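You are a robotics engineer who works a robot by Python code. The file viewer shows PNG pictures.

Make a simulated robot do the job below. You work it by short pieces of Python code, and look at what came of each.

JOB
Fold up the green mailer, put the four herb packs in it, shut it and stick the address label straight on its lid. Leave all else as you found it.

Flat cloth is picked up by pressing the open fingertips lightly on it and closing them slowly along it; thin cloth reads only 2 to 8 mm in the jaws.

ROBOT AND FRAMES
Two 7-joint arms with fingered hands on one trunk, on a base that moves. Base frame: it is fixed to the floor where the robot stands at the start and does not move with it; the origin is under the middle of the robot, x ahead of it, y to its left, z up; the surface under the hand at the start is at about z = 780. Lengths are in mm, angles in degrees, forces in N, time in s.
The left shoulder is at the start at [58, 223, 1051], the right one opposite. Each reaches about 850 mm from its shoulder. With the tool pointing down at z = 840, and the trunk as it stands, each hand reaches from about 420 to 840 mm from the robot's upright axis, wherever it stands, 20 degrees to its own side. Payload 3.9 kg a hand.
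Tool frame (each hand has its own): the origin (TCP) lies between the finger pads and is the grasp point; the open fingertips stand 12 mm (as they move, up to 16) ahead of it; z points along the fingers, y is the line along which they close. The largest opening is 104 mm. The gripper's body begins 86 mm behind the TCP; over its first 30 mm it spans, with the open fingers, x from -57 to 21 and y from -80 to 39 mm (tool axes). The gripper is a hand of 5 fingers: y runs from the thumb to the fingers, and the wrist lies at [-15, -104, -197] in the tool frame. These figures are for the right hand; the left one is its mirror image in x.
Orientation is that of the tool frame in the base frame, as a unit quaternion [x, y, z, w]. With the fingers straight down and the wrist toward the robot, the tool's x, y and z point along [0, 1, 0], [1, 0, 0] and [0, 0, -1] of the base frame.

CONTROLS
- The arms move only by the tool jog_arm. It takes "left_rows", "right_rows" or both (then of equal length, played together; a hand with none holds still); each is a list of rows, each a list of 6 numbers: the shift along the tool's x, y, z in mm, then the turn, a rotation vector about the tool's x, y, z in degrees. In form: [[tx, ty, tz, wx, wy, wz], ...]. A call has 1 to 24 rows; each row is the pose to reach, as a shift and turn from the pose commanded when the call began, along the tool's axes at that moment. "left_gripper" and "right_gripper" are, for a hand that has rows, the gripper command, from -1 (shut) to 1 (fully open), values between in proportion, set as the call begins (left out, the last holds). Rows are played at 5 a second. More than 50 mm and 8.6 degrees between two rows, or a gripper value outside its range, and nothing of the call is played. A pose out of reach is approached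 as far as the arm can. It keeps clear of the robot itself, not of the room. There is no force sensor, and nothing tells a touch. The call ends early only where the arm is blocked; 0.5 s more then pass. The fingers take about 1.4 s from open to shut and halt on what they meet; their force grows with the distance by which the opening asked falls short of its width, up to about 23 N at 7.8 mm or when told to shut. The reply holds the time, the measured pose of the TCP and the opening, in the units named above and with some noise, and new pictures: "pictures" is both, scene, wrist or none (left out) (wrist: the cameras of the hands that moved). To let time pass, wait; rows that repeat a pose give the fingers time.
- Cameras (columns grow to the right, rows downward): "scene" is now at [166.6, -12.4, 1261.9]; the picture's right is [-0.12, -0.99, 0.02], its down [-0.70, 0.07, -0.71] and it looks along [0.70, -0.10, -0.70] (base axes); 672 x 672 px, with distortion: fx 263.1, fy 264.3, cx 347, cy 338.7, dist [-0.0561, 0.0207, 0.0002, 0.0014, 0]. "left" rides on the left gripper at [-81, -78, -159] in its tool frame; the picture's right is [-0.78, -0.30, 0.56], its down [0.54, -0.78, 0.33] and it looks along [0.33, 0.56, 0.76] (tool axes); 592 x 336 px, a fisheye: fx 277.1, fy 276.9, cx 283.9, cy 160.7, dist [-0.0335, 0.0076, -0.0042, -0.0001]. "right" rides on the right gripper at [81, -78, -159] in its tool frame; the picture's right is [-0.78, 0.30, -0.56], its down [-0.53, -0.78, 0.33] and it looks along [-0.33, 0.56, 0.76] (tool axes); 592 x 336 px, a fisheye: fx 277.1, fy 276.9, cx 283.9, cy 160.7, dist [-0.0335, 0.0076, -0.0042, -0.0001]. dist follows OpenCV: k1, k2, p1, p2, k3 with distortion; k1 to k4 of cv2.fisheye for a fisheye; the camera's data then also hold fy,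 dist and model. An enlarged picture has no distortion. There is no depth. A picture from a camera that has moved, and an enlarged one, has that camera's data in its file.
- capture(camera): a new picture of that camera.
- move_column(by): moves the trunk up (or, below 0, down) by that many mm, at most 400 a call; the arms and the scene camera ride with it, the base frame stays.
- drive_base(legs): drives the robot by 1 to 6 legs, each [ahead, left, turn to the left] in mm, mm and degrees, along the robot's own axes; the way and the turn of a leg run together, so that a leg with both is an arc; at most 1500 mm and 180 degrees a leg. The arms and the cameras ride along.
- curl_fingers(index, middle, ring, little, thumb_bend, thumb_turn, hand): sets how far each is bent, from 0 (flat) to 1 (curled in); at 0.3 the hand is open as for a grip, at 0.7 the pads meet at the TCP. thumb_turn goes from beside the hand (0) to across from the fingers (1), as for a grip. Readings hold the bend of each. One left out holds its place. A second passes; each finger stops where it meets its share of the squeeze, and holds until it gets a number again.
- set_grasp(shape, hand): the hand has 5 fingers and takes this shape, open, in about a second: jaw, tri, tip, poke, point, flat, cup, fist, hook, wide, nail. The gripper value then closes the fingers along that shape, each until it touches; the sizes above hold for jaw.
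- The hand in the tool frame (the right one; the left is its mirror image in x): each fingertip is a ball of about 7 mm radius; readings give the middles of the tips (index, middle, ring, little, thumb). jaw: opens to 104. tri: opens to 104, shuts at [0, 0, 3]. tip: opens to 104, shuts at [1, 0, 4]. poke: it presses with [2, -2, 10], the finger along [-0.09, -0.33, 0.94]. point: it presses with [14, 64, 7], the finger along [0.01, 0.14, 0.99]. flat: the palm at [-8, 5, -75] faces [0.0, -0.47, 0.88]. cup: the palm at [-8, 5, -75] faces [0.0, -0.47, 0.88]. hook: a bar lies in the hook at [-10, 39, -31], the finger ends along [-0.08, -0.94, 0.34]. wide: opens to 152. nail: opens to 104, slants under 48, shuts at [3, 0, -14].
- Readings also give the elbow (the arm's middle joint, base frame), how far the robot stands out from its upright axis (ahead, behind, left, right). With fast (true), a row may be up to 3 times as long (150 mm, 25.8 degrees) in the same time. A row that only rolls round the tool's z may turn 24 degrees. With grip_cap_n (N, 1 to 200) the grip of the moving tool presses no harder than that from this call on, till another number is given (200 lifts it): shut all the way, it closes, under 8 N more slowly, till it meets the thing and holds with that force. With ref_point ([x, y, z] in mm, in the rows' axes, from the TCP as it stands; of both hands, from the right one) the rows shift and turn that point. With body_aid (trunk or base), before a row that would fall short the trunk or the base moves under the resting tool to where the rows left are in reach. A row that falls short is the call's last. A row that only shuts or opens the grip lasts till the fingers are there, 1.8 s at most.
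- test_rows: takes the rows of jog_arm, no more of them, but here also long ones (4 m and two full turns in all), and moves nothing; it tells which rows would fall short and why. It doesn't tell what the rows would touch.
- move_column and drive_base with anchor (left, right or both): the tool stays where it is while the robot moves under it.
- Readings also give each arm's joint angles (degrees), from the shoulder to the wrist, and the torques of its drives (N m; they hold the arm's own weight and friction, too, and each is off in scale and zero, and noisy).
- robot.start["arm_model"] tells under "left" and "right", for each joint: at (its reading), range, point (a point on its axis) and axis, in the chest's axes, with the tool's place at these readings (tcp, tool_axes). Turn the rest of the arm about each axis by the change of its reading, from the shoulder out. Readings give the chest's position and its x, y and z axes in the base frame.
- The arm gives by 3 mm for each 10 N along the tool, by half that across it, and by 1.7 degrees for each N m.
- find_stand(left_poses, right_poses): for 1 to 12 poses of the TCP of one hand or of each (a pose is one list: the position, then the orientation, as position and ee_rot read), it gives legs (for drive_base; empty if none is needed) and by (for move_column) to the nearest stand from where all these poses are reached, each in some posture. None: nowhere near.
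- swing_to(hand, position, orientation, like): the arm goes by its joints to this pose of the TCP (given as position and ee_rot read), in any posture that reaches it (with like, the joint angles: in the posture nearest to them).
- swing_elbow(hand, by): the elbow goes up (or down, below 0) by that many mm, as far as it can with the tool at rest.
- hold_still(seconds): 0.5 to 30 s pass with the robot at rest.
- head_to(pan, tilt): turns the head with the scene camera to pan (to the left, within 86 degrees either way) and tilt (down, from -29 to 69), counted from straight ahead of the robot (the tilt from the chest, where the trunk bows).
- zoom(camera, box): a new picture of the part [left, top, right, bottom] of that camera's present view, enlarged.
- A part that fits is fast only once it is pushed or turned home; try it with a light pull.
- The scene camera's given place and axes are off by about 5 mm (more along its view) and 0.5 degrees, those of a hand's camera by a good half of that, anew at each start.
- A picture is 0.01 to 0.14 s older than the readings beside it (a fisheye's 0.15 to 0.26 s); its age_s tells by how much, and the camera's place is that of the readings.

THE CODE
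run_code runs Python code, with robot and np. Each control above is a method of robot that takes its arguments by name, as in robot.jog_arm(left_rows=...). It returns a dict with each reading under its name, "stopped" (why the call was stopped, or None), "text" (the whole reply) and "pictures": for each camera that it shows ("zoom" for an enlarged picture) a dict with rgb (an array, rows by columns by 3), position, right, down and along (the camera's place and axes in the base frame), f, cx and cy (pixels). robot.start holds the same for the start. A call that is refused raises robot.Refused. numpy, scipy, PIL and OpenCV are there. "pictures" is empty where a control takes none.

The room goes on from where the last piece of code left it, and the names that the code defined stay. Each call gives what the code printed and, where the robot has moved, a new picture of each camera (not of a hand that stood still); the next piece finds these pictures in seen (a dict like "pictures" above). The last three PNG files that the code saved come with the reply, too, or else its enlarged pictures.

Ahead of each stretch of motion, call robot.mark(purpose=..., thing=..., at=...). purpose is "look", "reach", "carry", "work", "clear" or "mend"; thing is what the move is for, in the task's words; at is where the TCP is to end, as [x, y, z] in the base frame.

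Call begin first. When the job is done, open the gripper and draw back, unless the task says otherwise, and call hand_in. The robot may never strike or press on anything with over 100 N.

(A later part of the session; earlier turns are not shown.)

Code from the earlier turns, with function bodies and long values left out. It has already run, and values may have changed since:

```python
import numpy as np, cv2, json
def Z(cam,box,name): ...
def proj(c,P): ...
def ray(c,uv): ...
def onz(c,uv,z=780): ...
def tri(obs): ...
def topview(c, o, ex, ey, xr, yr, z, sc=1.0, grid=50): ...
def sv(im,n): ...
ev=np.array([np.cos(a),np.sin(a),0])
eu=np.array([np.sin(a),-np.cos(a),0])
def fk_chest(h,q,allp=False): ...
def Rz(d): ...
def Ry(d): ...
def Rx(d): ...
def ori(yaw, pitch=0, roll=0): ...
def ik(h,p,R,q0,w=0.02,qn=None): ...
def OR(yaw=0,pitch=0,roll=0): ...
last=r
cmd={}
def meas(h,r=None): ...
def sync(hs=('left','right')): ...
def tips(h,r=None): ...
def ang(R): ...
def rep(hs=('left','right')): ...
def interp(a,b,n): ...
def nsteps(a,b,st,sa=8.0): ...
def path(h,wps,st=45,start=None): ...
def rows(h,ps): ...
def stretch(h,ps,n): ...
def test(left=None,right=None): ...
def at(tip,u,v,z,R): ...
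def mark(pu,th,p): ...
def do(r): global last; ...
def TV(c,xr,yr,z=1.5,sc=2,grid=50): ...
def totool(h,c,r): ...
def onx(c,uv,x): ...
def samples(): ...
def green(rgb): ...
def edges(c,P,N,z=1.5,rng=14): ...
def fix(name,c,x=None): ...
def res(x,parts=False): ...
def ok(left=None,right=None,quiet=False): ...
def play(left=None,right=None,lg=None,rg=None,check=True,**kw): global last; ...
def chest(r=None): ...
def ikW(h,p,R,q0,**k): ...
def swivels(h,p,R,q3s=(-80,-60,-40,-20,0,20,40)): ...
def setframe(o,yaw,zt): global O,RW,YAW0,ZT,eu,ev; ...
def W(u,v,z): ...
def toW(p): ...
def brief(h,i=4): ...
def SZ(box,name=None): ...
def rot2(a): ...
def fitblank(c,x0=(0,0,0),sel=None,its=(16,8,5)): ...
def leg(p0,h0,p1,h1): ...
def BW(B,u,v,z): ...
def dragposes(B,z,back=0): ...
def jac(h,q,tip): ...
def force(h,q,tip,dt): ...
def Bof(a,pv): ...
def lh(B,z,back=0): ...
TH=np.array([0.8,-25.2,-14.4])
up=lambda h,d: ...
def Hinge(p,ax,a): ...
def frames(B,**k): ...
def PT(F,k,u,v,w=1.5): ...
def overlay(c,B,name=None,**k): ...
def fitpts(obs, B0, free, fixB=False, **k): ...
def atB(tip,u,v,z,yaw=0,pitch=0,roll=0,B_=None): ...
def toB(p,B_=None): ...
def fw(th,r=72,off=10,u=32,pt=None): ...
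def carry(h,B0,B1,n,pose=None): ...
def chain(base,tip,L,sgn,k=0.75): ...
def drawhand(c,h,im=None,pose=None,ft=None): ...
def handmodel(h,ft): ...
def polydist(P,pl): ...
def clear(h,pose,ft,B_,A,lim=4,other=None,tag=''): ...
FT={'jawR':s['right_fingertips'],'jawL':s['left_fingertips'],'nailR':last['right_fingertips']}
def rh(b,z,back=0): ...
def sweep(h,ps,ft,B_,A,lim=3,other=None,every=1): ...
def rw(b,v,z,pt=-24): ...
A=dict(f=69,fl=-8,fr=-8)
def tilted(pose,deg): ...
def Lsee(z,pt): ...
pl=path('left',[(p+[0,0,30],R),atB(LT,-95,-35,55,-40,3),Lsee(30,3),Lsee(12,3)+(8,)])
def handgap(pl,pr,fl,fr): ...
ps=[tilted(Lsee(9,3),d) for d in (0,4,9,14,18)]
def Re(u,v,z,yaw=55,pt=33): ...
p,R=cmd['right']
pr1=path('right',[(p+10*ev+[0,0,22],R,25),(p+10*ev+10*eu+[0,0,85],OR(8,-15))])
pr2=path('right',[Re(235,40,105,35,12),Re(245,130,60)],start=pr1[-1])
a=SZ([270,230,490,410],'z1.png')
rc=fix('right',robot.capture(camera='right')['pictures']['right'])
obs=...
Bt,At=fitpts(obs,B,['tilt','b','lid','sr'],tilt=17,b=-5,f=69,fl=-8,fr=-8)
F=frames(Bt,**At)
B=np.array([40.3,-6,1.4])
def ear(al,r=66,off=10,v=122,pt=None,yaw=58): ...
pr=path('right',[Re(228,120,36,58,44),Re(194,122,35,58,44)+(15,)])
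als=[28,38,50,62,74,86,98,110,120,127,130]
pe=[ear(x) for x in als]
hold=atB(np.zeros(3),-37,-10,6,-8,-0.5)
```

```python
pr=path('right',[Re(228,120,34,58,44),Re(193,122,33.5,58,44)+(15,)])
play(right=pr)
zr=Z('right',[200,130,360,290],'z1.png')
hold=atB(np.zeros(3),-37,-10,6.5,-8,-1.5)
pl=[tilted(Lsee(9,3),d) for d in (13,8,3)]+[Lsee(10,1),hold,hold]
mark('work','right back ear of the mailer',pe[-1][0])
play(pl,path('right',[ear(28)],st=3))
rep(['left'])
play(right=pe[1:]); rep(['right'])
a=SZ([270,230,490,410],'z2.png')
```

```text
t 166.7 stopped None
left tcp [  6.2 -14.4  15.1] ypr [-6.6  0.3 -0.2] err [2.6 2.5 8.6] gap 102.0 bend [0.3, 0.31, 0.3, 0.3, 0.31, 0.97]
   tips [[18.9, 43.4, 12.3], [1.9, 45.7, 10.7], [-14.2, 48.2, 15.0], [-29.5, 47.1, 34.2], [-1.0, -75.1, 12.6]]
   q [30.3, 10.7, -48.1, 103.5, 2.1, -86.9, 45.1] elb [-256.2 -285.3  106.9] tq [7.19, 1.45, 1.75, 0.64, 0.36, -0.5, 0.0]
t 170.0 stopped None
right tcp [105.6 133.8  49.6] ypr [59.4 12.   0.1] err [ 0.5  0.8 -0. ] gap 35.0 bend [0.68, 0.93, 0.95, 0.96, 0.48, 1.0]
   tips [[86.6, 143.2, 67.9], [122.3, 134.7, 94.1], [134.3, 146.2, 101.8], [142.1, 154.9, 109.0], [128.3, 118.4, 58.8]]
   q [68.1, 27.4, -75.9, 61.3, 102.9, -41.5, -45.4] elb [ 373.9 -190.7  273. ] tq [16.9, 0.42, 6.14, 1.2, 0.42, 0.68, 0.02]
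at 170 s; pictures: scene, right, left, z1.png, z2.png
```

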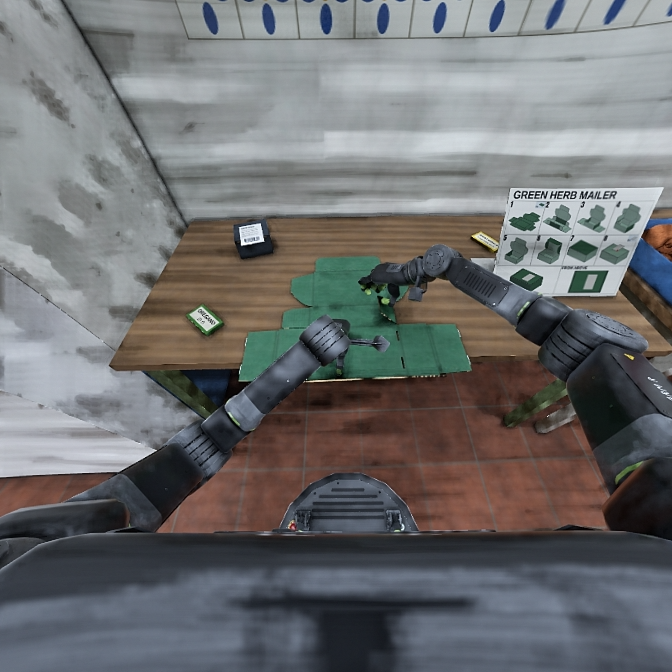

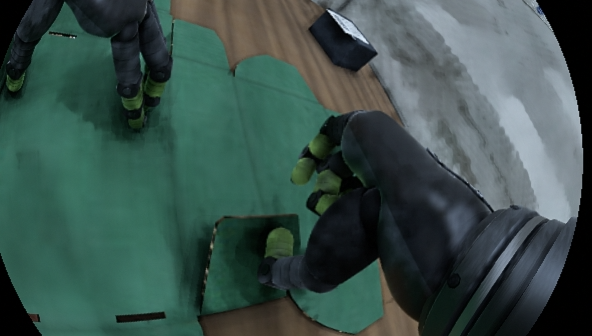

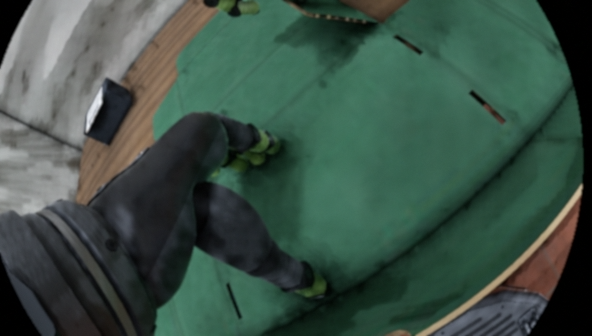

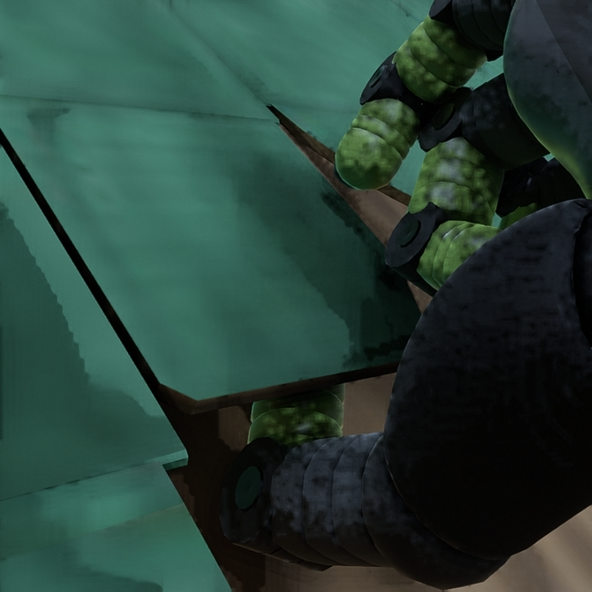

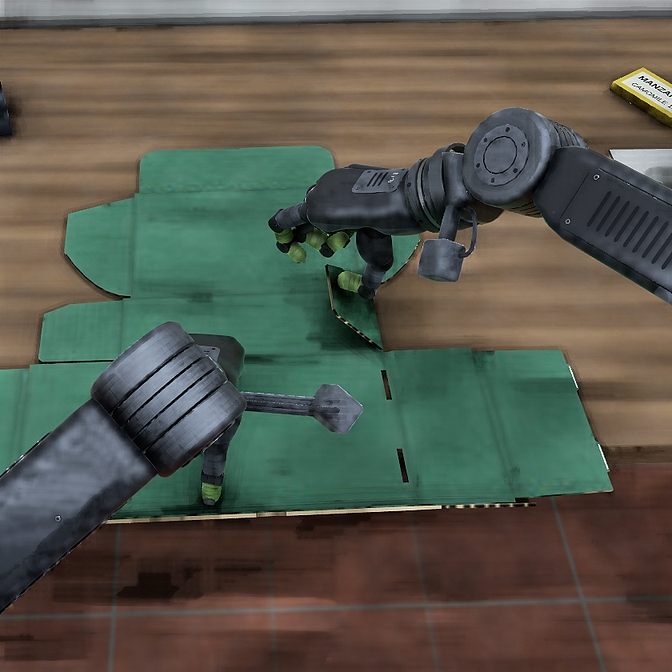

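```python
for seq in ([138,146],[153,160]):
    play(right=[ear(x,r=64) for x in seq]); brief('right')
    if (toW(meas('right')[0])-toW(cmd['right'][0]))[2]>2.5: break
rc1=fix('right',robot.capture(camera='right')['pictures']['right']); sv(rc1['rgb'],'z2.png')
mark('clear','right back ear of the mailer',Re(175,100,115,50,15)[0])
play(right=[ear(x,r=66) for x in (146,128,108,88,70)]+path('right',[Re(178,112,75,55,18),Re(185,90,118,45,15)],start=ear(70))); rep(['right'])
a=SZ([270,230,490,410],'z1.png'); rc=fix('right',robot.capture(camera='right')['pictures']['right'])
```

```text
right err [ 0.3 -0.8 -1.1] tip [115.4 116.5  44.8] ypr [59.4 12.   0.1] [16.98, 0.93, 5.75, 1.4, 0.27, 0.75, 0.1] [1.7, -24.8, -14.7]
right err [ 0.1  1.4 -0.2] tip [106.8 119.1  33. ] ypr [59.4 12.   0.1] [17.26, 0.32, 5.82, 1.62, 0.25, 0.81, 0.06] [0.7, -25.2, -14.9]
t 174.0 stopped None
right tcp [203.5 109.2 110.5] ypr [46.6 15.2 -0.1] err [ 0.2  0.8 -0.1] gap 35.2 bend [0.68, 0.93, 0.95, 0.96, 0.49, 1.0]
   tips [[187.7, 121.8, 129.9], [221.6, 104.6, 154.2], [236.1, 112.9, 161.7], [245.9, 119.3, 168.9], [223.5, 89.0, 118.0]]
   q [70.7, 47.8, -77.4, 82.8, 96.0, -34.8, -25.6] elb [ 466.7 -249.2  306.1] tq [14.55, 1.85, 7.96, 0.33, 0.22, 0.83, 0.0]
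at 174 s; pictures: scene, right, z2.png, z1.png
```

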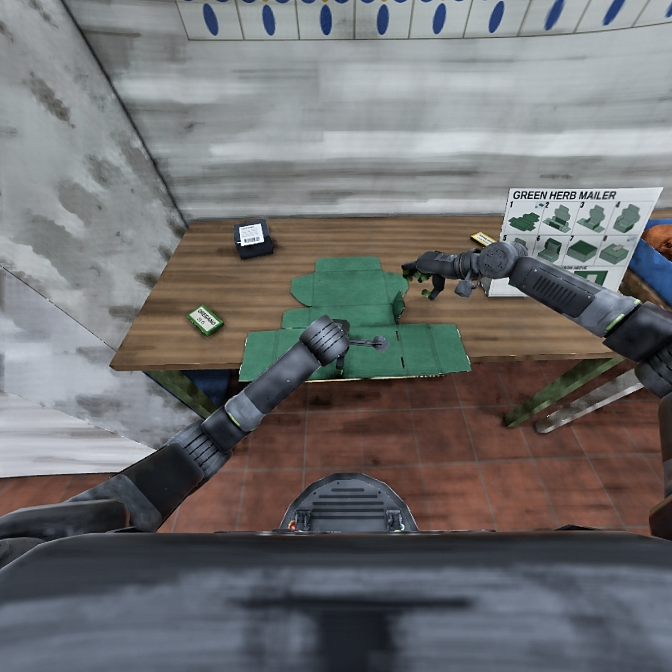

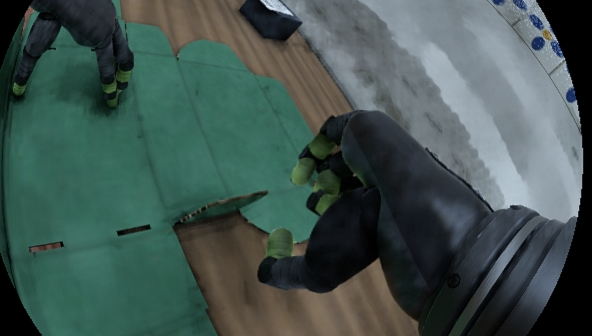

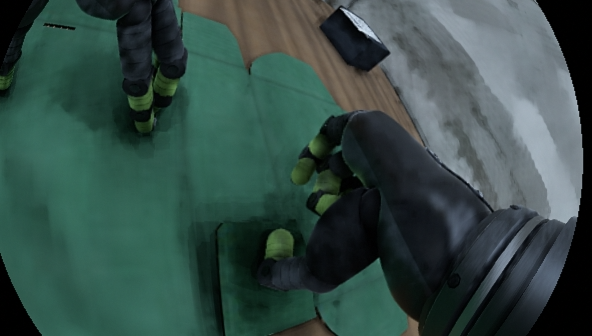

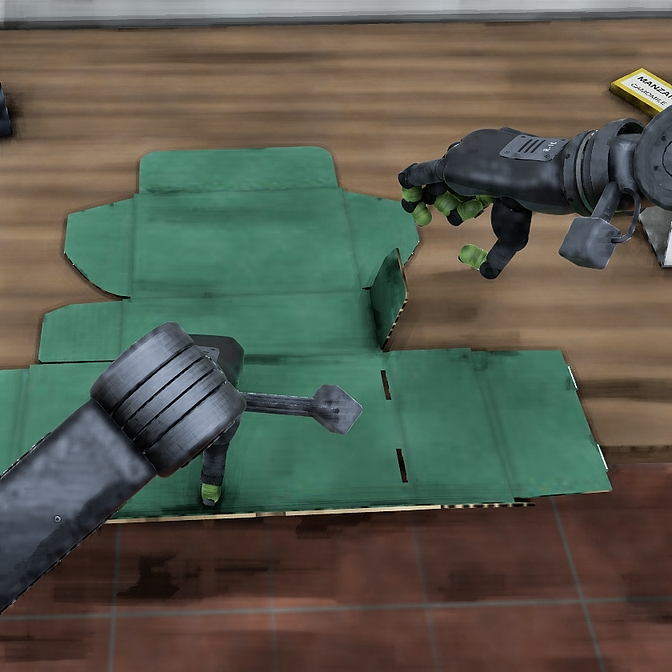

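```python
obs=[(a,'base',122,43,(386,385)),(a,'base',122,-43,(403,466)),(a,'ir',295.5,76,(562,350)),(a,'ir',295.5,-76,(611,491)),(a,'bl',-203,144,(44,314)),(a,'dl',-188,289,(68,213)),(a,'tk',-113,323,(139,194)),
(a,'br',203,144,(396,249)),(a,'br',203,89,(406,295)),(a,'f',12,-162.5,(300,515)),(a,'fr',203,-144,(535,505)),(a,'f',126,-162,(441,509)),(rc,'br',203,144,(267,191))]
B,A=fitpts(obs,B,['br','f','fr'],br=80,f=60,fl=-8,fr=-8)
overlay(a,B,'z1.png',**A);overlay(rc,B,'z2.png',**A)
```

```text
B [41.6 -7.7  0.8] {'br': 81.5, 'f': 60.0, 'fl': -8, 'fr': -1.0} res [ 0.3  0.9  0.9  1.9  1.5  2.2  1.6  0.6  2.7 13.1  0.5  0.5  2.4]
at 174 s; pictures: z1.png, z2.png
```

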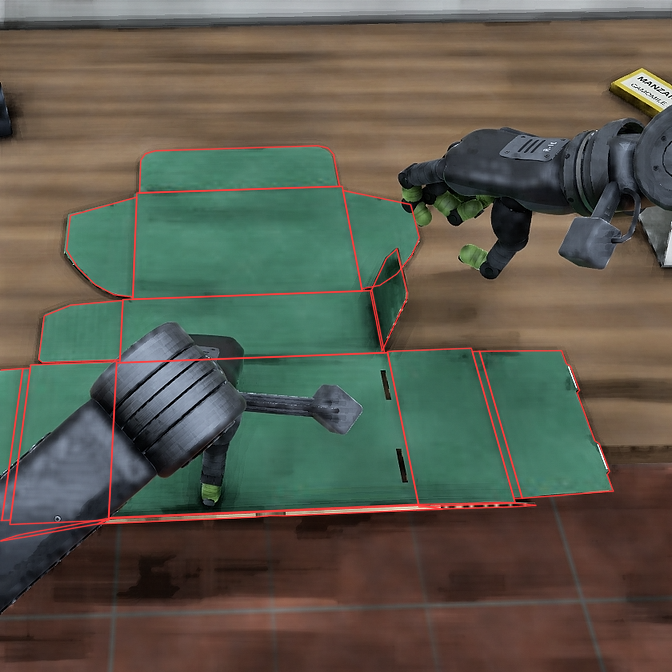

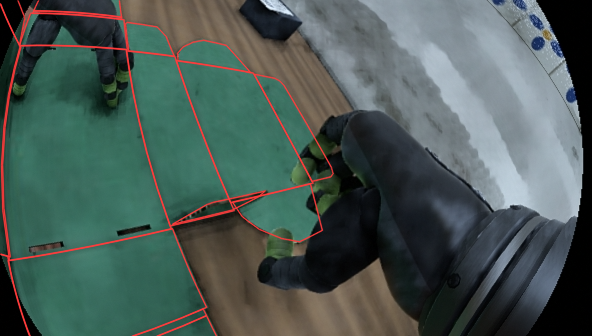

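```python
JI={'right':np.array([6,58,3.]),'left':np.array([-6.6,58,3.4])}
def jawft(h,gap):
    o=np.array(FT['jawR']);c=np.array([[6,7,4],[-11,7,4],[-27,8,0],[-42,10,-12],[0,-8,3.]]);t=1-gap/104
    f=o+(c-o)*t;f[:,2]+=4*t*(1-t)*3
    return f*[-1 if h=='left' else 1,1,1]
def wallpt(th,u,h,n):
    t=np.radians(th);return (u,-81.5-h*np.cos(t)+n*np.sin(t),1.5+h*np.sin(t)+n*np.cos(t))
def fear(hd,al,th,yaw,pt,a=48,h=50,off=10):
    sg=1 if hd=='right' else -1;t=np.radians(al)
    return atB(JI[hd],*wallpt(th,sg*(126+a*np.cos(t)+off*np.sin(t)),h,a*np.sin(t)-off*np.cos(t)),sg*yaw,pt)
spec=[(-14,60,42,10),(0,60,42,10),(18,63,40,10),(36,64,38,10),(54,64,35,10),(72,62,32,12),(90,60,29,14),(106,58,26,16),(120,56,23,18)]
pe=[fear('right',*x) for x in spec]
top=(pe[0][0]+[0,0,62]-12*ev,pe[0][1])
pr=path('right',[top,pe[0]+(30,)])
sweep('right',pr,FT['jawR'],B,A); print('sweep')
sweep('right',pe,FT['jawR'],B,[dict(A,fr=max(x[0],-1),f=x[1]) for x in spec],lim=2)
pin=atB(np.zeros(3),*wallpt(72,88,50,8),16,16)
print('pinch');clear('right',pin,jawft('right',20),B,dict(A,f=72,fr=162),lim=3);clear('right',pin,FT['jawR'],B,dict(A,f=60,fr=125),lim=3)
print(toW(pe[-1][0]),toW(pin[0]),handgap(None,pr+pe+[pin],FT['jawL'],FT['jawR']),ok(right=pr+pe+[pin]))
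```

```text
7 [ 257. -177.   68.] middleT-fr:2
8 [ 257. -173.   48.] middleD-fr:-8 middleT-fr:-5 middleM-fr:-4 ringT-fr:-1 indexD-fr:1 ringD-fr:1 indexM-fr:2
9 [ 257. -169.   27.] middleM-fr:-9 middleD-fr:-9 ringT-fr:-7 ringD-fr:-5 ringM-fr:-2 middleT-fr:2 indexM-fr:2
sweep
0 [ 257. -169.   27.] middleM-fr:-9 middleD-fr:-9 ringT-fr:-7 ringD-fr:-5 ringM-fr:-2 middleT-fr:2 indexM-fr:2
1 [ 261. -159.   33.] indexM-fr:-8 middleT-fr:-7 indexD-fr:-7 middleD-fr:-6 middleM-fr:-2 indexT-fr:2
2 [ 260. -144.   41.] middleD-fr:-8 middleM-fr:-7 indexM-fr:-6 indexD-fr:-5 ringT-fr:-5 middleT-fr:-4 ringD-fr:-4 ringM-fr:-1 indexT-fr:2
3 [ 254. -132.   48.] middleM-fr:-7 middleD-fr:-7 indexD-fr:-4 indexM-fr:-4 ringM-fr:0 ringD-fr:0 middleT-fr:1 indexT-fr:2 ringT-fr:2
4 [ 244. -122.   54.] indexD-fr:-3 indexM-fr:-3 middleM-fr:0 middleD-fr:0 indexT-fr:2
5 [ 229. -118.   57.] indexM-fr:-1 indexD-fr:-1 indexT-fr:2
6 [ 212. -117.   58.] indexM-fr:0 indexD-fr:0 indexT-fr:2
7 [ 196. -120.   57.] indexD-fr:2 indexT-fr:2 indexM-fr:2
8 [ 181. -126.   54.] indexT-fr:1
pinch
 indexT-fr:-2 thumbT-f:-0 indexD-fr:1
 
[ 181.4 -125.9   53.9] [130.9 -95.8  51.5] (23, 'cam', 'palm') True
at 174 s; pictures: scene
```

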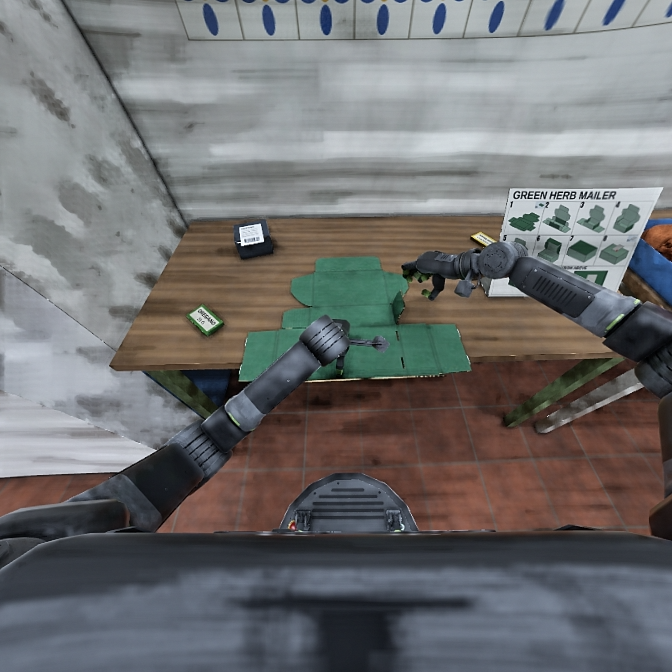

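```python
spec=[(-32,60,30,16),(-10,60,30,16),(12,63,30,15),(34,64,30,14),(54,64,30,13),(72,62,29,13),(90,60,28,14),(106,58,26,16),(120,56,24,18)]
pe=[fear('right',*x) for x in spec]
top=(pe[0][0]+[0,0,75]-8*ev,pe[0][1])
pr=path('right',[(W(265,-60,125),OR(38,16)),top,pe[0]+(32,)])
sweep('right',pr,FT['jawR'],B,A)
pin=atB(np.zeros(3),*wallpt(72,90,50,8),21,16)
print(handgap(None,[pin],FT['jawL'],FT['jawR']))
mark('reach','right front ear of the mailer',pe[0][0])
do(robot.set_grasp(shape='jaw',hand='right'))
play(right=pr)
mark('work','right front ear of the mailer',pin[0])
play(right=pe[1:]); rep(['right'])
a=SZ([320,300,480,430],'z1.png')
```

```text
9 [ 239. -190.   40.] ringD-fr:-2 ringT-fr:-2 middleM-fr:1 middleD-fr:1
10 [ 239. -187.   15.] littleT-fr:-1 littleD-fr:1 ringM-fr:1 ringD-fr:1
(25, 'cam', 'palm')
right right hand would fall short: row 8 (row 8: joint 4 at its end (1 is at the shoulder); short by 17.0 mm and 1.0 degrees; another posture of the arm reaches the last pose; with body_aid the robot looks for a place from which the rows are in reach)
Traceback (most recent call last):
  File "code69", line 11, in <module>
    play(right=pr)
    ~~~~^^^^^^^^^^
  File "code19", line 19, in play
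    if check and not ok(left,right): raise RuntimeError('not in reach, nothing moved')
                                     ^^^^^^^^^^^^^^^^^^^^^^^^^^^^^^^^^^^^^^^^^^^^^^^^^
RuntimeError: not in reach, nothing moved
at 175 s; pictures: scene, right
```

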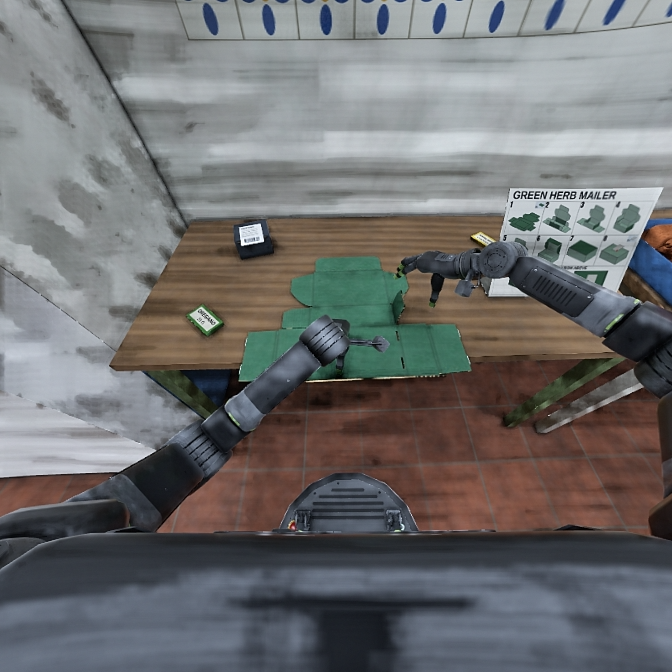

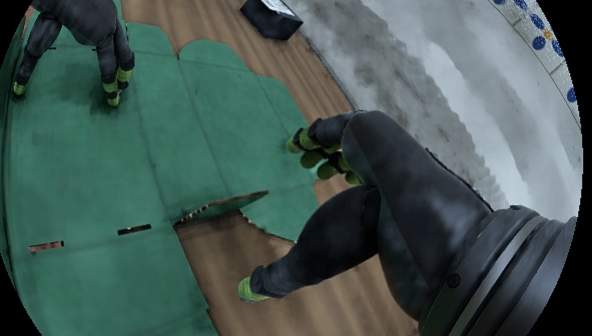

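```python
def RIw(u,v,z,yaw,pt): return atB(JI['right'],u,v,z,yaw,pt)
spec=[(-22,60,33,15),(-5,60,32,15),(14,63,31,15),(34,64,30,14),(54,64,30,13),(72,62,29,13),(90,60,28,14),(106,58,26,16),(120,56,24,18)]
pe=[fear('right',*x,a=52) if i<3 else fear('right',*x) for i,x in enumerate(spec)]
pr=path('right',[RIw(225,-20,125,44,15),RIw(232,-105,62,42,15),RIw(212,-142,42,37,15),RIw(184,-144,36,33,15)])
sweep('right',pr,FT['jawR'],B,A); print(toB(toW(pe[0][0]+pe[0][1]@JI['right'])))
print(ok(right=pr+pe+[pin]))
```

```text
[[ 170.5 -131.4   30.4]]
True
at 175 s; pictures: scene
```

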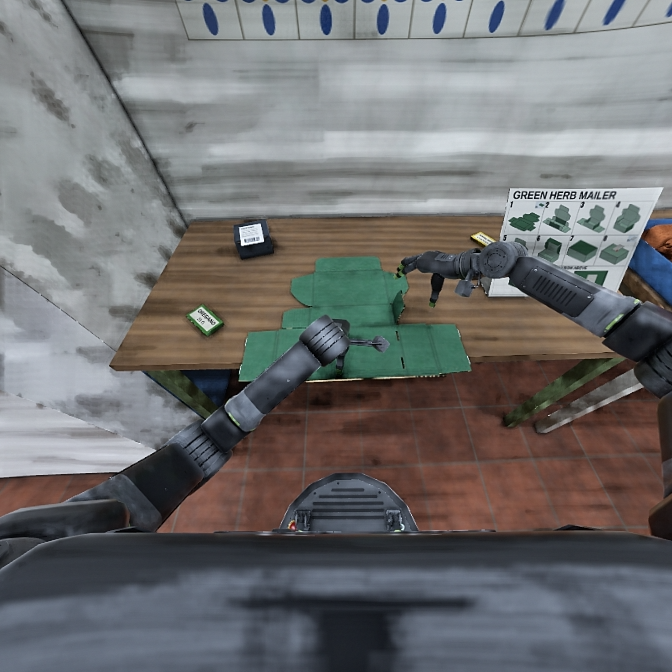

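```python
mark('work','right front ear of the mailer',pe[-1][0])
play(right=pr+pe); rep(['right'])
a=SZ([320,300,480,430],'z1.png')
```

```text
t 180.7 stopped None
right tcp [ 184.2 -125.5   56.2] ypr [24.2 18.3  0. ] err [ 2.  -0.   2.3] gap 100.9 bend [0.3, 0.32, 0.31, 0.3, 0.3, 0.97]
   tips [[155.7, -75.2, 71.6], [173.0, -71.5, 70.1], [186.2, -62.7, 74.9], [204.4, -63.8, 92.4], [207.3, -176.3, 35.6]]
   q [-11.9, 32.0, -10.8, 137.2, 23.2, -57.1, 7.2] elb [ 399.7 -516.3  115.5] tq [3.4, 3.08, 1.54, 5.1, 0.23, 1.9, 0.02]
at 181 s; pictures: scene, right, z1.png
```

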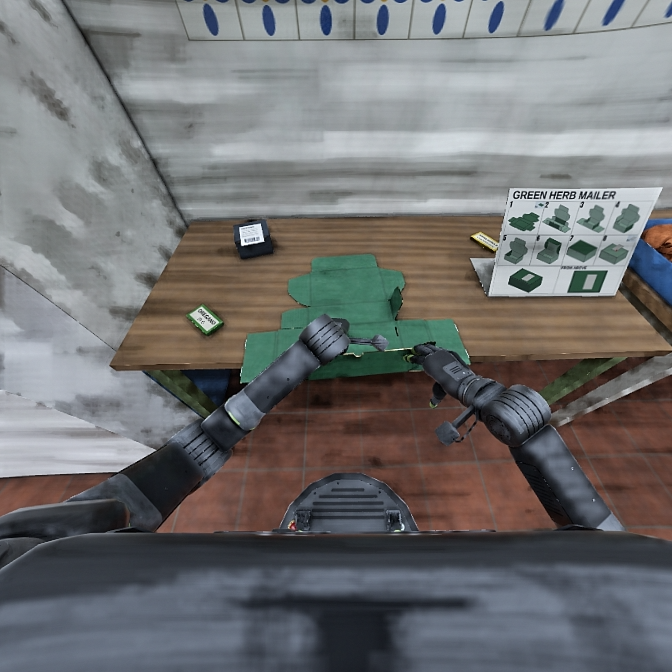

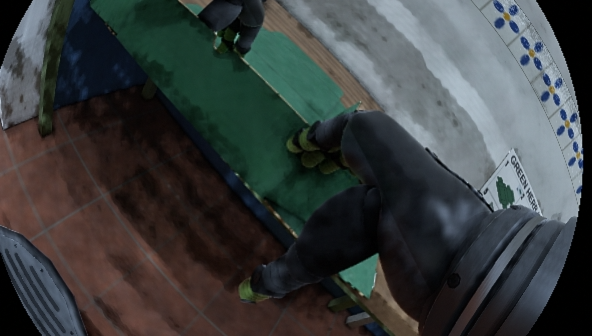

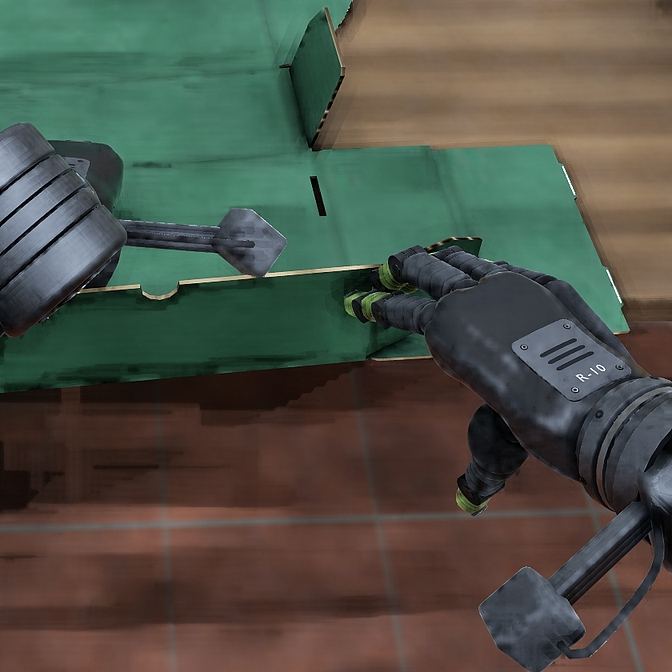

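```python
rc=fix('right',seen['right']); a0=fix('scene',seen['scene'])
obs=[(a,'base',122,43,(319,196)),(a,'ir',295.5,76,(553,146)),(a,'ir',295.5,-76,(629,334)),(a,'sr',210,83,(430,147)),(a,'br',203,144,(325,7)),(a,'br',203,89,(344,66)),(a,'f',12,-162.5,(179,281)),(a,'f',-12,-162.5,(139,286)),(a,'fr',178,-157,(455,238)),(a,'fr',203,-144,(481,238)),(a0,'il',-295.5,-76,(241,383)),(a0,'il',-295.5,76,(247,332))]
B,A=fitpts(obs,B,['br','f','fr'],br=80,f=95,fl=-8,fr=20)
sv(drawhand(a,'right',overlay(a,B,None,**A)),'z1.png');overlay(rc,B,'z2.png',**A)
print(toB(tips('right')),toB(tips('left')))
clear('right',meas('right'),last['right_fingertips'],B,A);clear('left',meas('left'),last['left_fingertips'],B,A)
```

```text
B [43.   2.7  2.6] {'br': 82.1, 'f': 98.7, 'fl': -8, 'fr': 24.9} res [0.6 2.8 3.8 3.9 2.6 2.6 3.  1.5 3.4 3.1 2.9 1.8]
[[ 109.1  -83.    71.6]
 [ 126.5  -80.    70.1]
 [ 140.1  -71.8   74.9]
 [ 158.3  -73.8   92.4]
 [ 156.1 -186.3   35.6]] [[-23.2  42.8  12.5]
 [-39.4  49.   12.4]
 [-56.   48.8  15.3]
 [-71.3  48.3  34.4]
 [-47.9 -73.1  11.9]]
 ringT-fr:-1 middleT-f:0 middleT-fr:1 middleD-f:1 middleD-fr:1 ringD-fr:1 middleM-f:2 middleM-fr:3 indexT-f:4
 thumbD-f:-5 thumbP-f:-5 thumbT-f:-3 thumbT-base:1 thenar-f:2 middleT-base:2 indexT-base:3
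at 181 s; pictures: z1.png, z2.png
```

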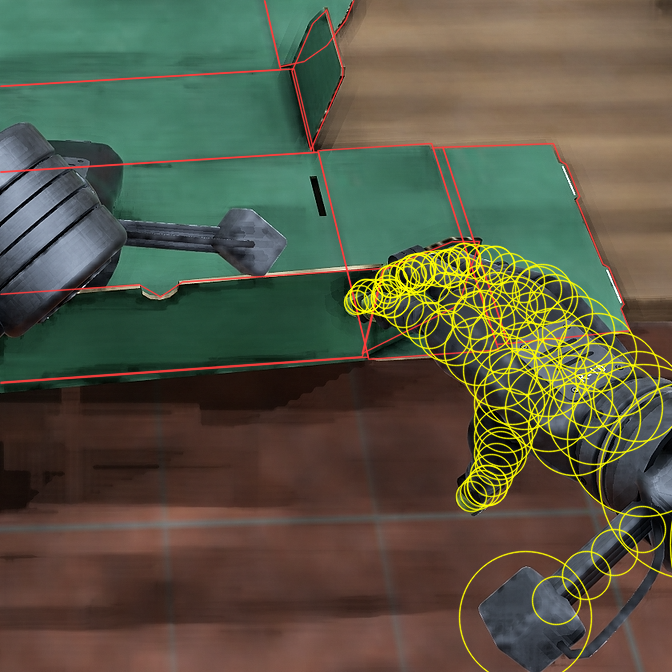

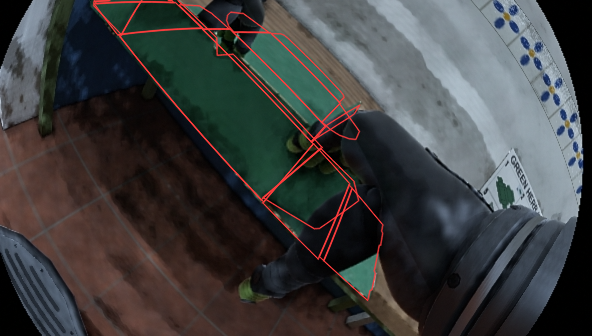

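```python
spec=[(22,90,22,8),(38,90,22,7),(54,88,22,7),(70,85,22,8),(85,81,22,9),(99,77,22,11),(112,73,22,13),(122,70,22,14)]
pe=[fear('right',*x,a=50) for x in spec]
pr=path('right',[RIw(128,-94,64,22,14),RIw(172,-92,52,22,10)],st=25)
sweep('right',pe,FT['jawR'],B,[dict(A,fr=x[0],f=x[1]) for x in spec],lim=0)
print(handgap(None,pr+pe,FT['jawL'],FT['jawR']))
play(right=pr+pe[:5]); rep(['right'])
a=SZ([320,300,480,430],'z1.png')
```

```text
0 [ 252. -111.   46.] middleM-fr:-2 middleD-fr:-2
2 [238. -89.  49.] indexM-fr:-0 indexD-fr:-0
3 [227. -83.  50.] indexM-fr:-1 indexD-fr:-1
4 [215. -82.  52.] indexM-fr:-1 indexD-fr:-1
5 [202. -84.  54.] indexM-fr:-0 indexD-fr:-0
(66, 'cam', 'indexP')
t 182.8 stopped None
right tcp [214.4 -82.3  52.3] ypr [24.6  8.8  0. ] err [-0.1 -0.4 -0.1] gap 103.1 bend [0.31, 0.3, 0.3, 0.3, 0.3, 0.97]
   tips [[185.8, -33.5, 59.1], [199.8, -23.8, 57.2], [214.5, -17.5, 61.1], [232.0, -15.6, 80.0], [239.0, -135.4, 41.3]]
   q [3.9, 37.3, -14.1, 127.8, 33.5, -67.6, 8.4] elb [ 426.3 -442.3  128.4] tq [5.75, 4.75, 3.82, 4.34, 0.01, 1.3, 0.08]
at 183 s; pictures: scene, right, z1.png
```

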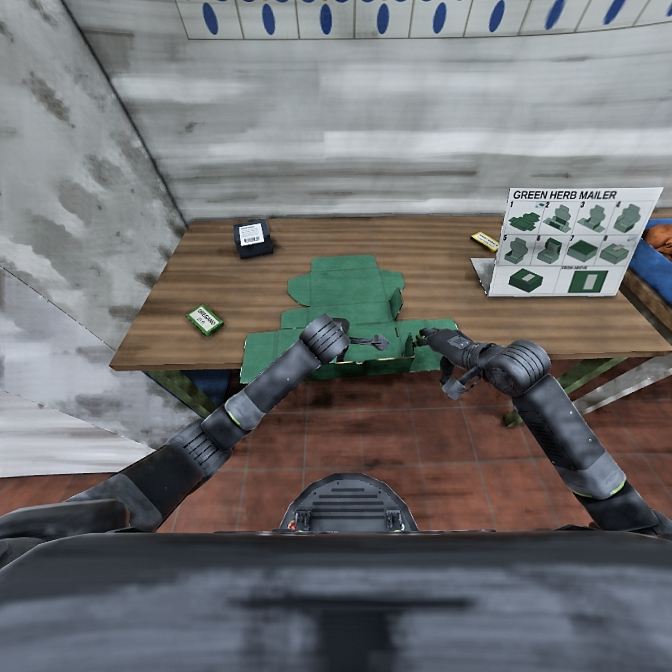

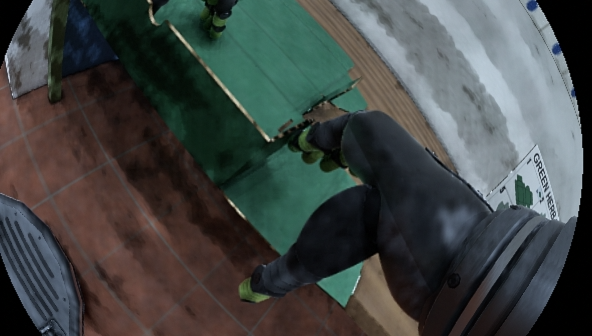

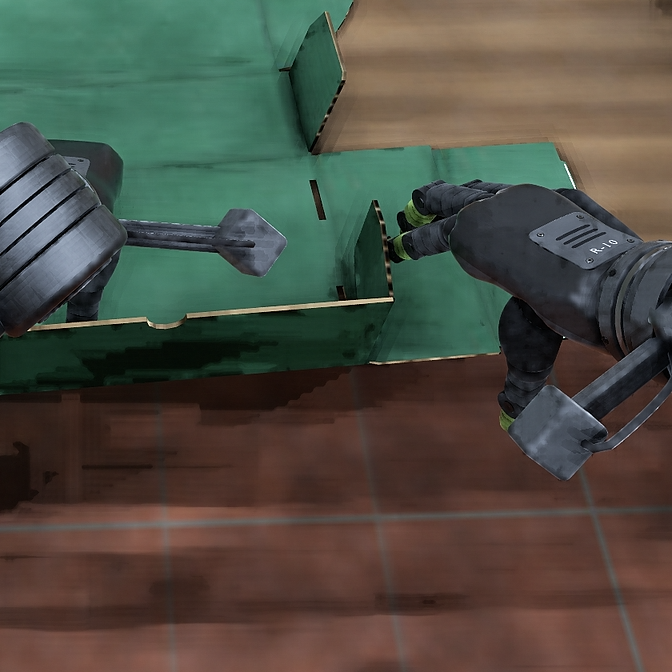

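```python
spec=[(99,82,22,10),(112,79,22,11),(123,76,22,12)]
pe=[fear('right',*x,a=50) for x in spec]
pin=atB(np.zeros(3),*wallpt(80,88,54,8),18,10)
print(handgap(None,[pin],FT['jawL'],FT['jawR'])); clear('right',pin,jawft('right',18),B,dict(A,f=80,fr=162))
play(right=pe)
play(right=interp(cmd['right'],pin,6)+[pin],rg=-0.70); rep(['right'])
a=SZ([320,300,480,430],'z1.png'); sv(robot.capture(camera='right')['pictures']['right']['rgb'],'z2.png')
```

```text
(24, 'cam', 'palm')
 indexT-fr:-3 thumbT-f:-2 indexD-fr:-0 thumbD-f:3
t 186.7 stopped None
right tcp [134.7 -76.   55.3] ypr [20.6 10.1 -0.1] err [ 0.   0.2 -0.8] gap 24.9 bend [0.63, 0.67, 0.62, 0.62, 0.63, 1.0]
   tips [[122.7, -61.7, 56.3], [140.4, -60.3, 55.3], [153.8, -50.4, 58.8], [169.3, -44.9, 71.8], [135.5, -84.0, 54.7]]
   q [8.9, 23.2, -25.1, 128.6, 14.7, -76.1, 15.5] elb [ 351.2 -411.8   90.2] tq [7.17, 1.93, 2.74, 5.11, -0.29, 1.43, 0.1]
at 187 s; pictures: scene, right, left, z1.png, z2.png
```

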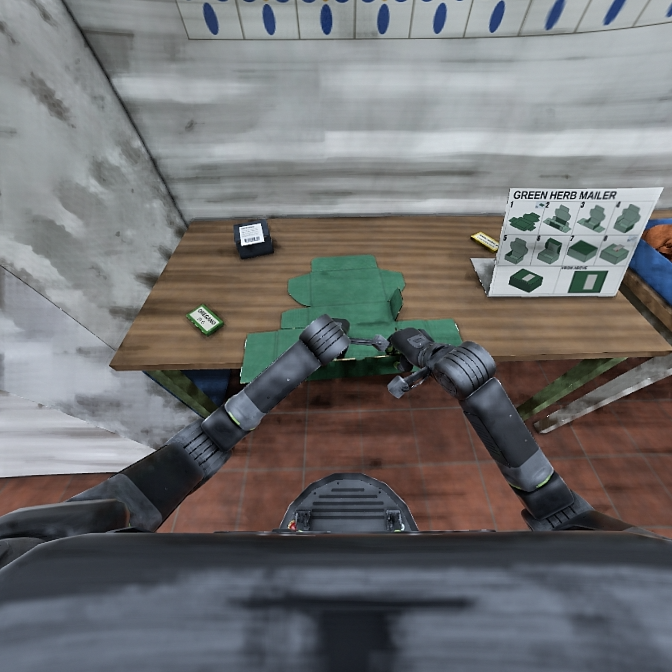

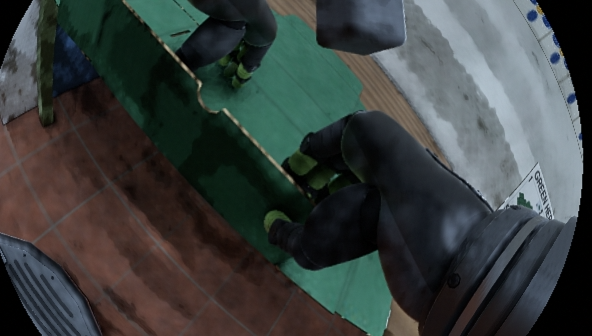

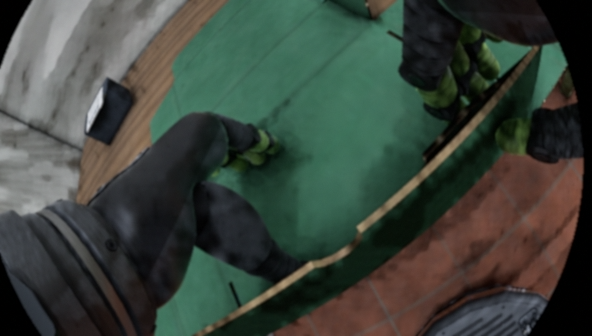

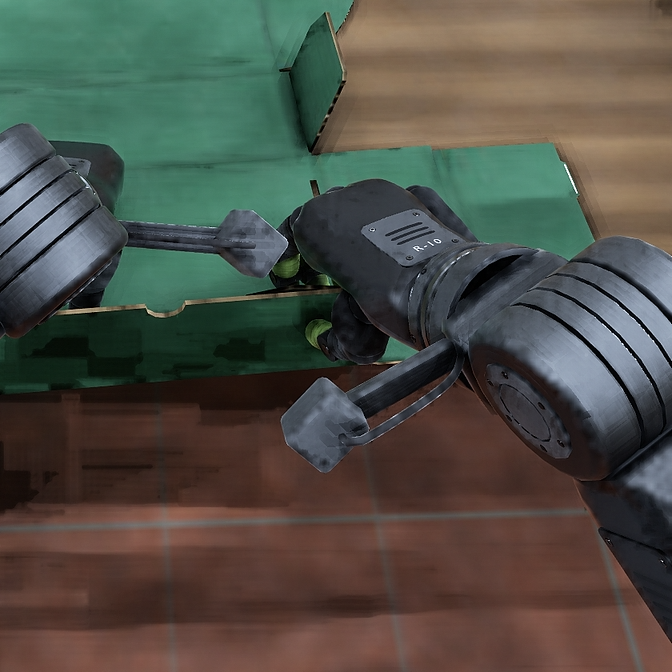

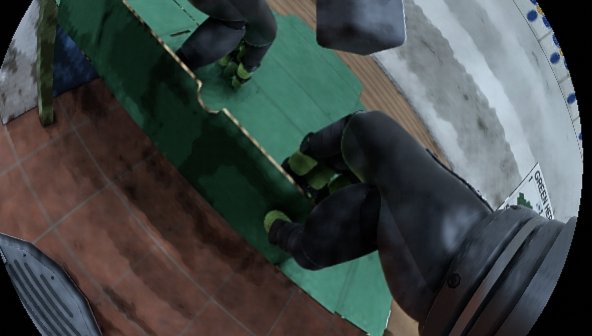

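```python
def LIw(u,v,z,yaw,pt): return atB(JI['left'],u,v,z,-yaw,pt)
RT=np.array([-0.7,-58.9,1.8])
def Rsee(z,pt): return atB(RT,42,-68,z,8,pt)
holdR=atB(np.zeros(3),34,-9,6.5,8,-1.5)
A.update(f=72,fr=85,fl=-8)
p,R=cmd['right']
pr1=path('right',[(p+[0,0,14]+4*ev,R,14),(p+[0,0,52]+10*ev,R,25)])
pr2=path('right',[atB(np.zeros(3),45,-12,100,10,0),atB(np.zeros(3),34,-9,22,8,-1.5),holdR+(8,)],start=pr1[-1])
p,R=cmd['left']
pl1=path('left',[(p+[0,0,12],R,12),(p+[0,0,100]-10*eu,R)])
pl2=path('left',[LIw(-215,0,135,35,10),LIw(-234,-105,66,42,13),LIw(-214,-138,46,37,15),LIw(-184,-138,42,32,14)],start=pl1[-1])
print('R');sweep('right',pr2,FT['jawR'],B,A);print('L');sweep('left',pl1+pl2,FT['jawL'],B,A)
print(handgap(pl1,pr1,FT['jawL'],FT['jawR']))
c0=dict(cmd);cmd['left'],cmd['right']=pl1[-1],pr1[-1];print(handgap(pl2,pr2,FT['jawL'],FT['jawR']),len(pl2),len(pr2));cmd.update(c0)
spec=[(6,90,24,10),(22,90,22,8),(38,90,22,7),(54,88,22,7),(70,86,22,8),(85,84,22,9),(99,82,22,10),(112,79,22,11),(123,76,22,12)]
pe=[fear('left',*x,a=50) for x in spec]
pe=path('left',[pe[0]+(24,)],start=pl2[-1])+pe[1:]
pinL=atB(np.zeros(3),*wallpt(80,-88,54,8),-18,10)
print(handgap([pinL],[holdR],FT['jawL'],FT['jawR']))
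print(ok(pl1+pl2+pe+[pinL],pr1+pr2))
```

```text
R
4 [77. -5. 14.] middleT-base:-1 indexT-base:-0 middleT-table:2 ringT-base:2 thumbT-base:3 indexT-table:3
5 [77. -5.  6.] indexT-base:-7 middleT-base:-7 middleT-table:-6 ringT-base:-5 thumbT-base:-5 indexT-table:-5 ringT-table:-2 middleD-base:-2 indexD-base:-1
L
0 [  4. -17.  18.] thumbT-f:0 middleT-base:3
(25, 'cam', 'palm')
(32, 'cam', 'cam') 11 6
(15, 'palm', 'cam')
True
at 187 s; pictures: scene
```

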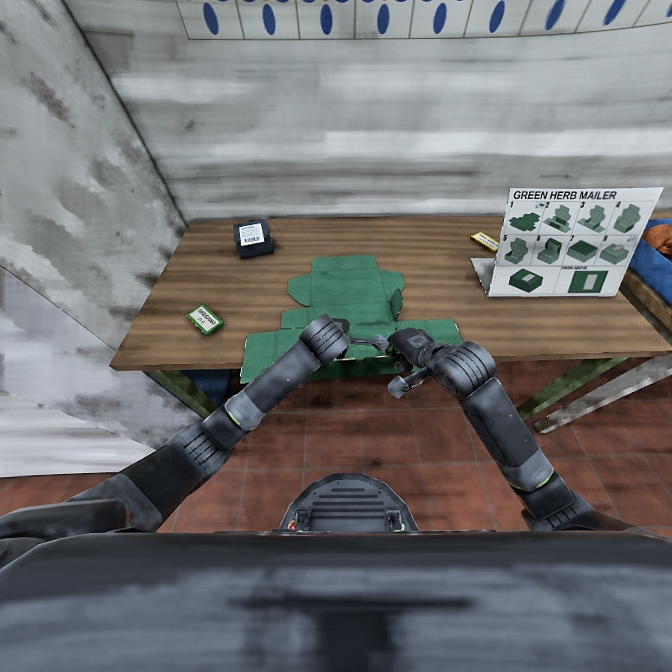

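```python
holdR=atB(np.zeros(3),46,-9,6.5,13,-1.5)
pr2=path('right',[atB(np.zeros(3),62,-30,108,14,3),atB(np.zeros(3),48,-12,85,13,0),atB(np.zeros(3),46,-9,22,13,-1.5),holdR+(8,)],start=pr1[-1])
sweep('right',pr2[:-2],FT['jawR'],B,A); print(handgap([pinL],[holdR],FT['jawL'],FT['jawR']))
mark('reach','left front ear of the mailer',pl2[-1][0])
play(pl1,pr1,rg=0.2)
a1=SZ([250,280,470,430],'z2.png')
play(pl2,pr2,rg=1); rep()
a=SZ([230,270,480,430],'z1.png')
```

```text
(34, 'palm', 'cam')
t 193.0 stopped None
left tcp [-169.2 -188.8   30.9] ypr [-29.5  14.2  -0.1] err [-0.9  1.2 -0.4] gap 104.0 bend [0.3, 0.3, 0.3, 0.3, 0.3, 0.97]
   tips [[-135.6, -141.3, 42.3], [-149.8, -133.0, 41.6], [-164.6, -124.7, 45.2], [-181.3, -123.6, 63.1], [-197.7, -238.1, 13.9]]
   q [-24.8, 53.8, -16.1, 142.8, 11.9, -44.8, 29.4] elb [-476.9 -515.9  204.6] tq [2.39, 8.28, 3.84, 5.58, -0.11, 0.96, -0.01]
right tcp [85.9 -2.  15.7] ypr [15.6  0.5 -0.3] err [-3.5  2.2  9.2] gap 97.4 bend [0.3, 0.31, 0.3, 0.33, 0.34, 0.97]
   tips [[64.5, 53.3, 12.8], [81.2, 56.5, 13.0], [97.3, 61.6, 15.4], [113.9, 60.6, 34.5], [101.8, -59.3, 14.8]]
   q [25.6, 13.7, -35.0, 104.8, 11.7, -80.1, 21.9] elb [ 300.5 -320.9  100.2] tq [4.71, 1.41, 0.58, -0.46, 0.17, -0.53, 0.06]
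at 193 s; pictures: scene, right, left, z2.png, z1.png
```

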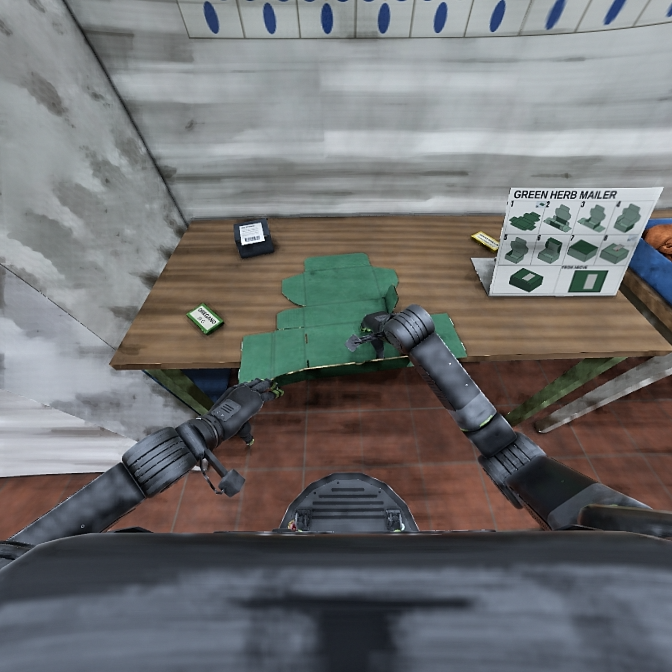

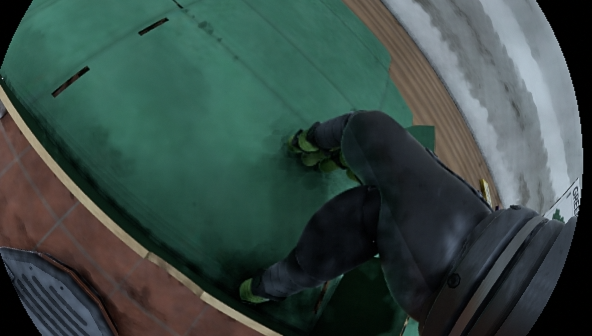

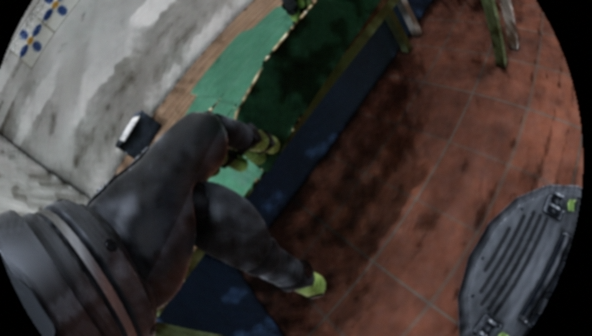

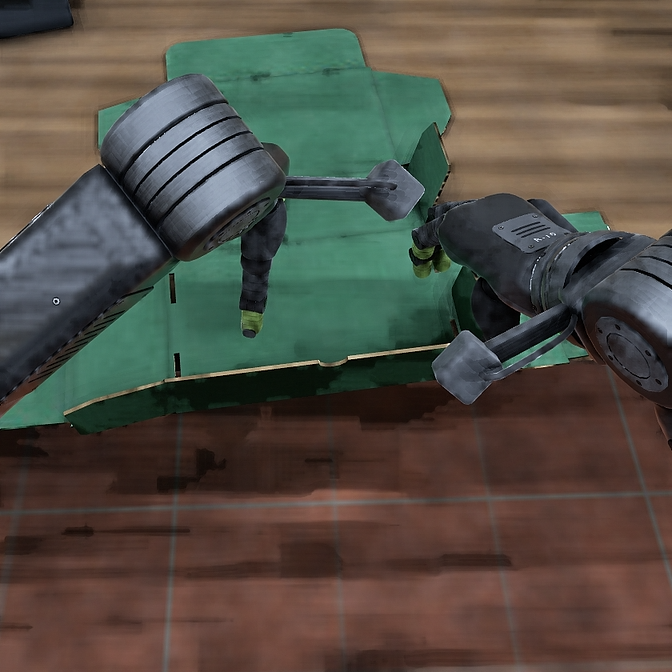

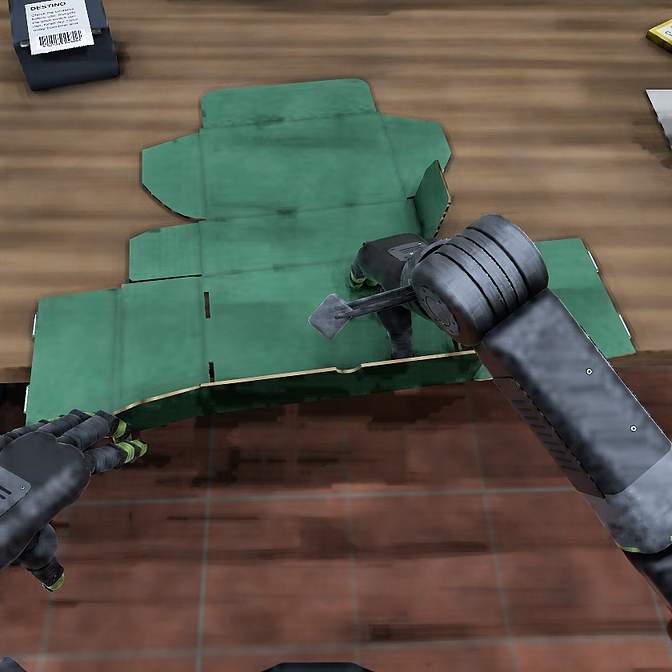

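```python
obs=[(a,'base',-122,43,(207,305)),(a,'ir',295.5,76,(581,238)),(a,'ir',295.5,-76,(636,352)),(a,'il',-295.5,76,(40,298)),(a,'bl',-203,144,(130,238)),(a,'dl',-188,289,(142,149)),(a,'dr',188,289,(441,123)),(a,'br',203,144,(436,159)),(a,'br',203,89,(450,200)),(a,'f',12,-162.5,(361,364)),(a,'f',-12,-162.5,(335,367)),(a,'f',-126,-162,(200,384)),(a,'fl',-178,-157,(133,404))]
B,A=fitpts(obs,B,['br','f','fl'],br=80,f=80,fl=-8,fr=85)
overlay(a,B,'z1.png',**A);print(toB(tips('right')),toB(tips('left')))
```

```text
B [34.3  4.7  6.1] {'br': 80.9, 'f': 78.7, 'fl': -9.9, 'fr': 85} res [0.9 0.8 1.2 0.5 1.6 1.8 0.9 1.  3.2 0.8 1.1 1.  5.3]
[[ 35.2  45.1  12.8]
 [ 52.2  46.5  13. ]
 [ 68.8  49.9  15.4]
 [ 85.2  47.2  34.5]
 [ 60.4 -70.8  14.8]] [[-184.5 -127.    42.3]
 [-197.7 -117.3   41.6]
 [-211.5 -107.4   45.2]
 [-228.  -104.6   63.1]
 [-256.5 -216.7   13.9]]
at 193 s; pictures: z1.png
```

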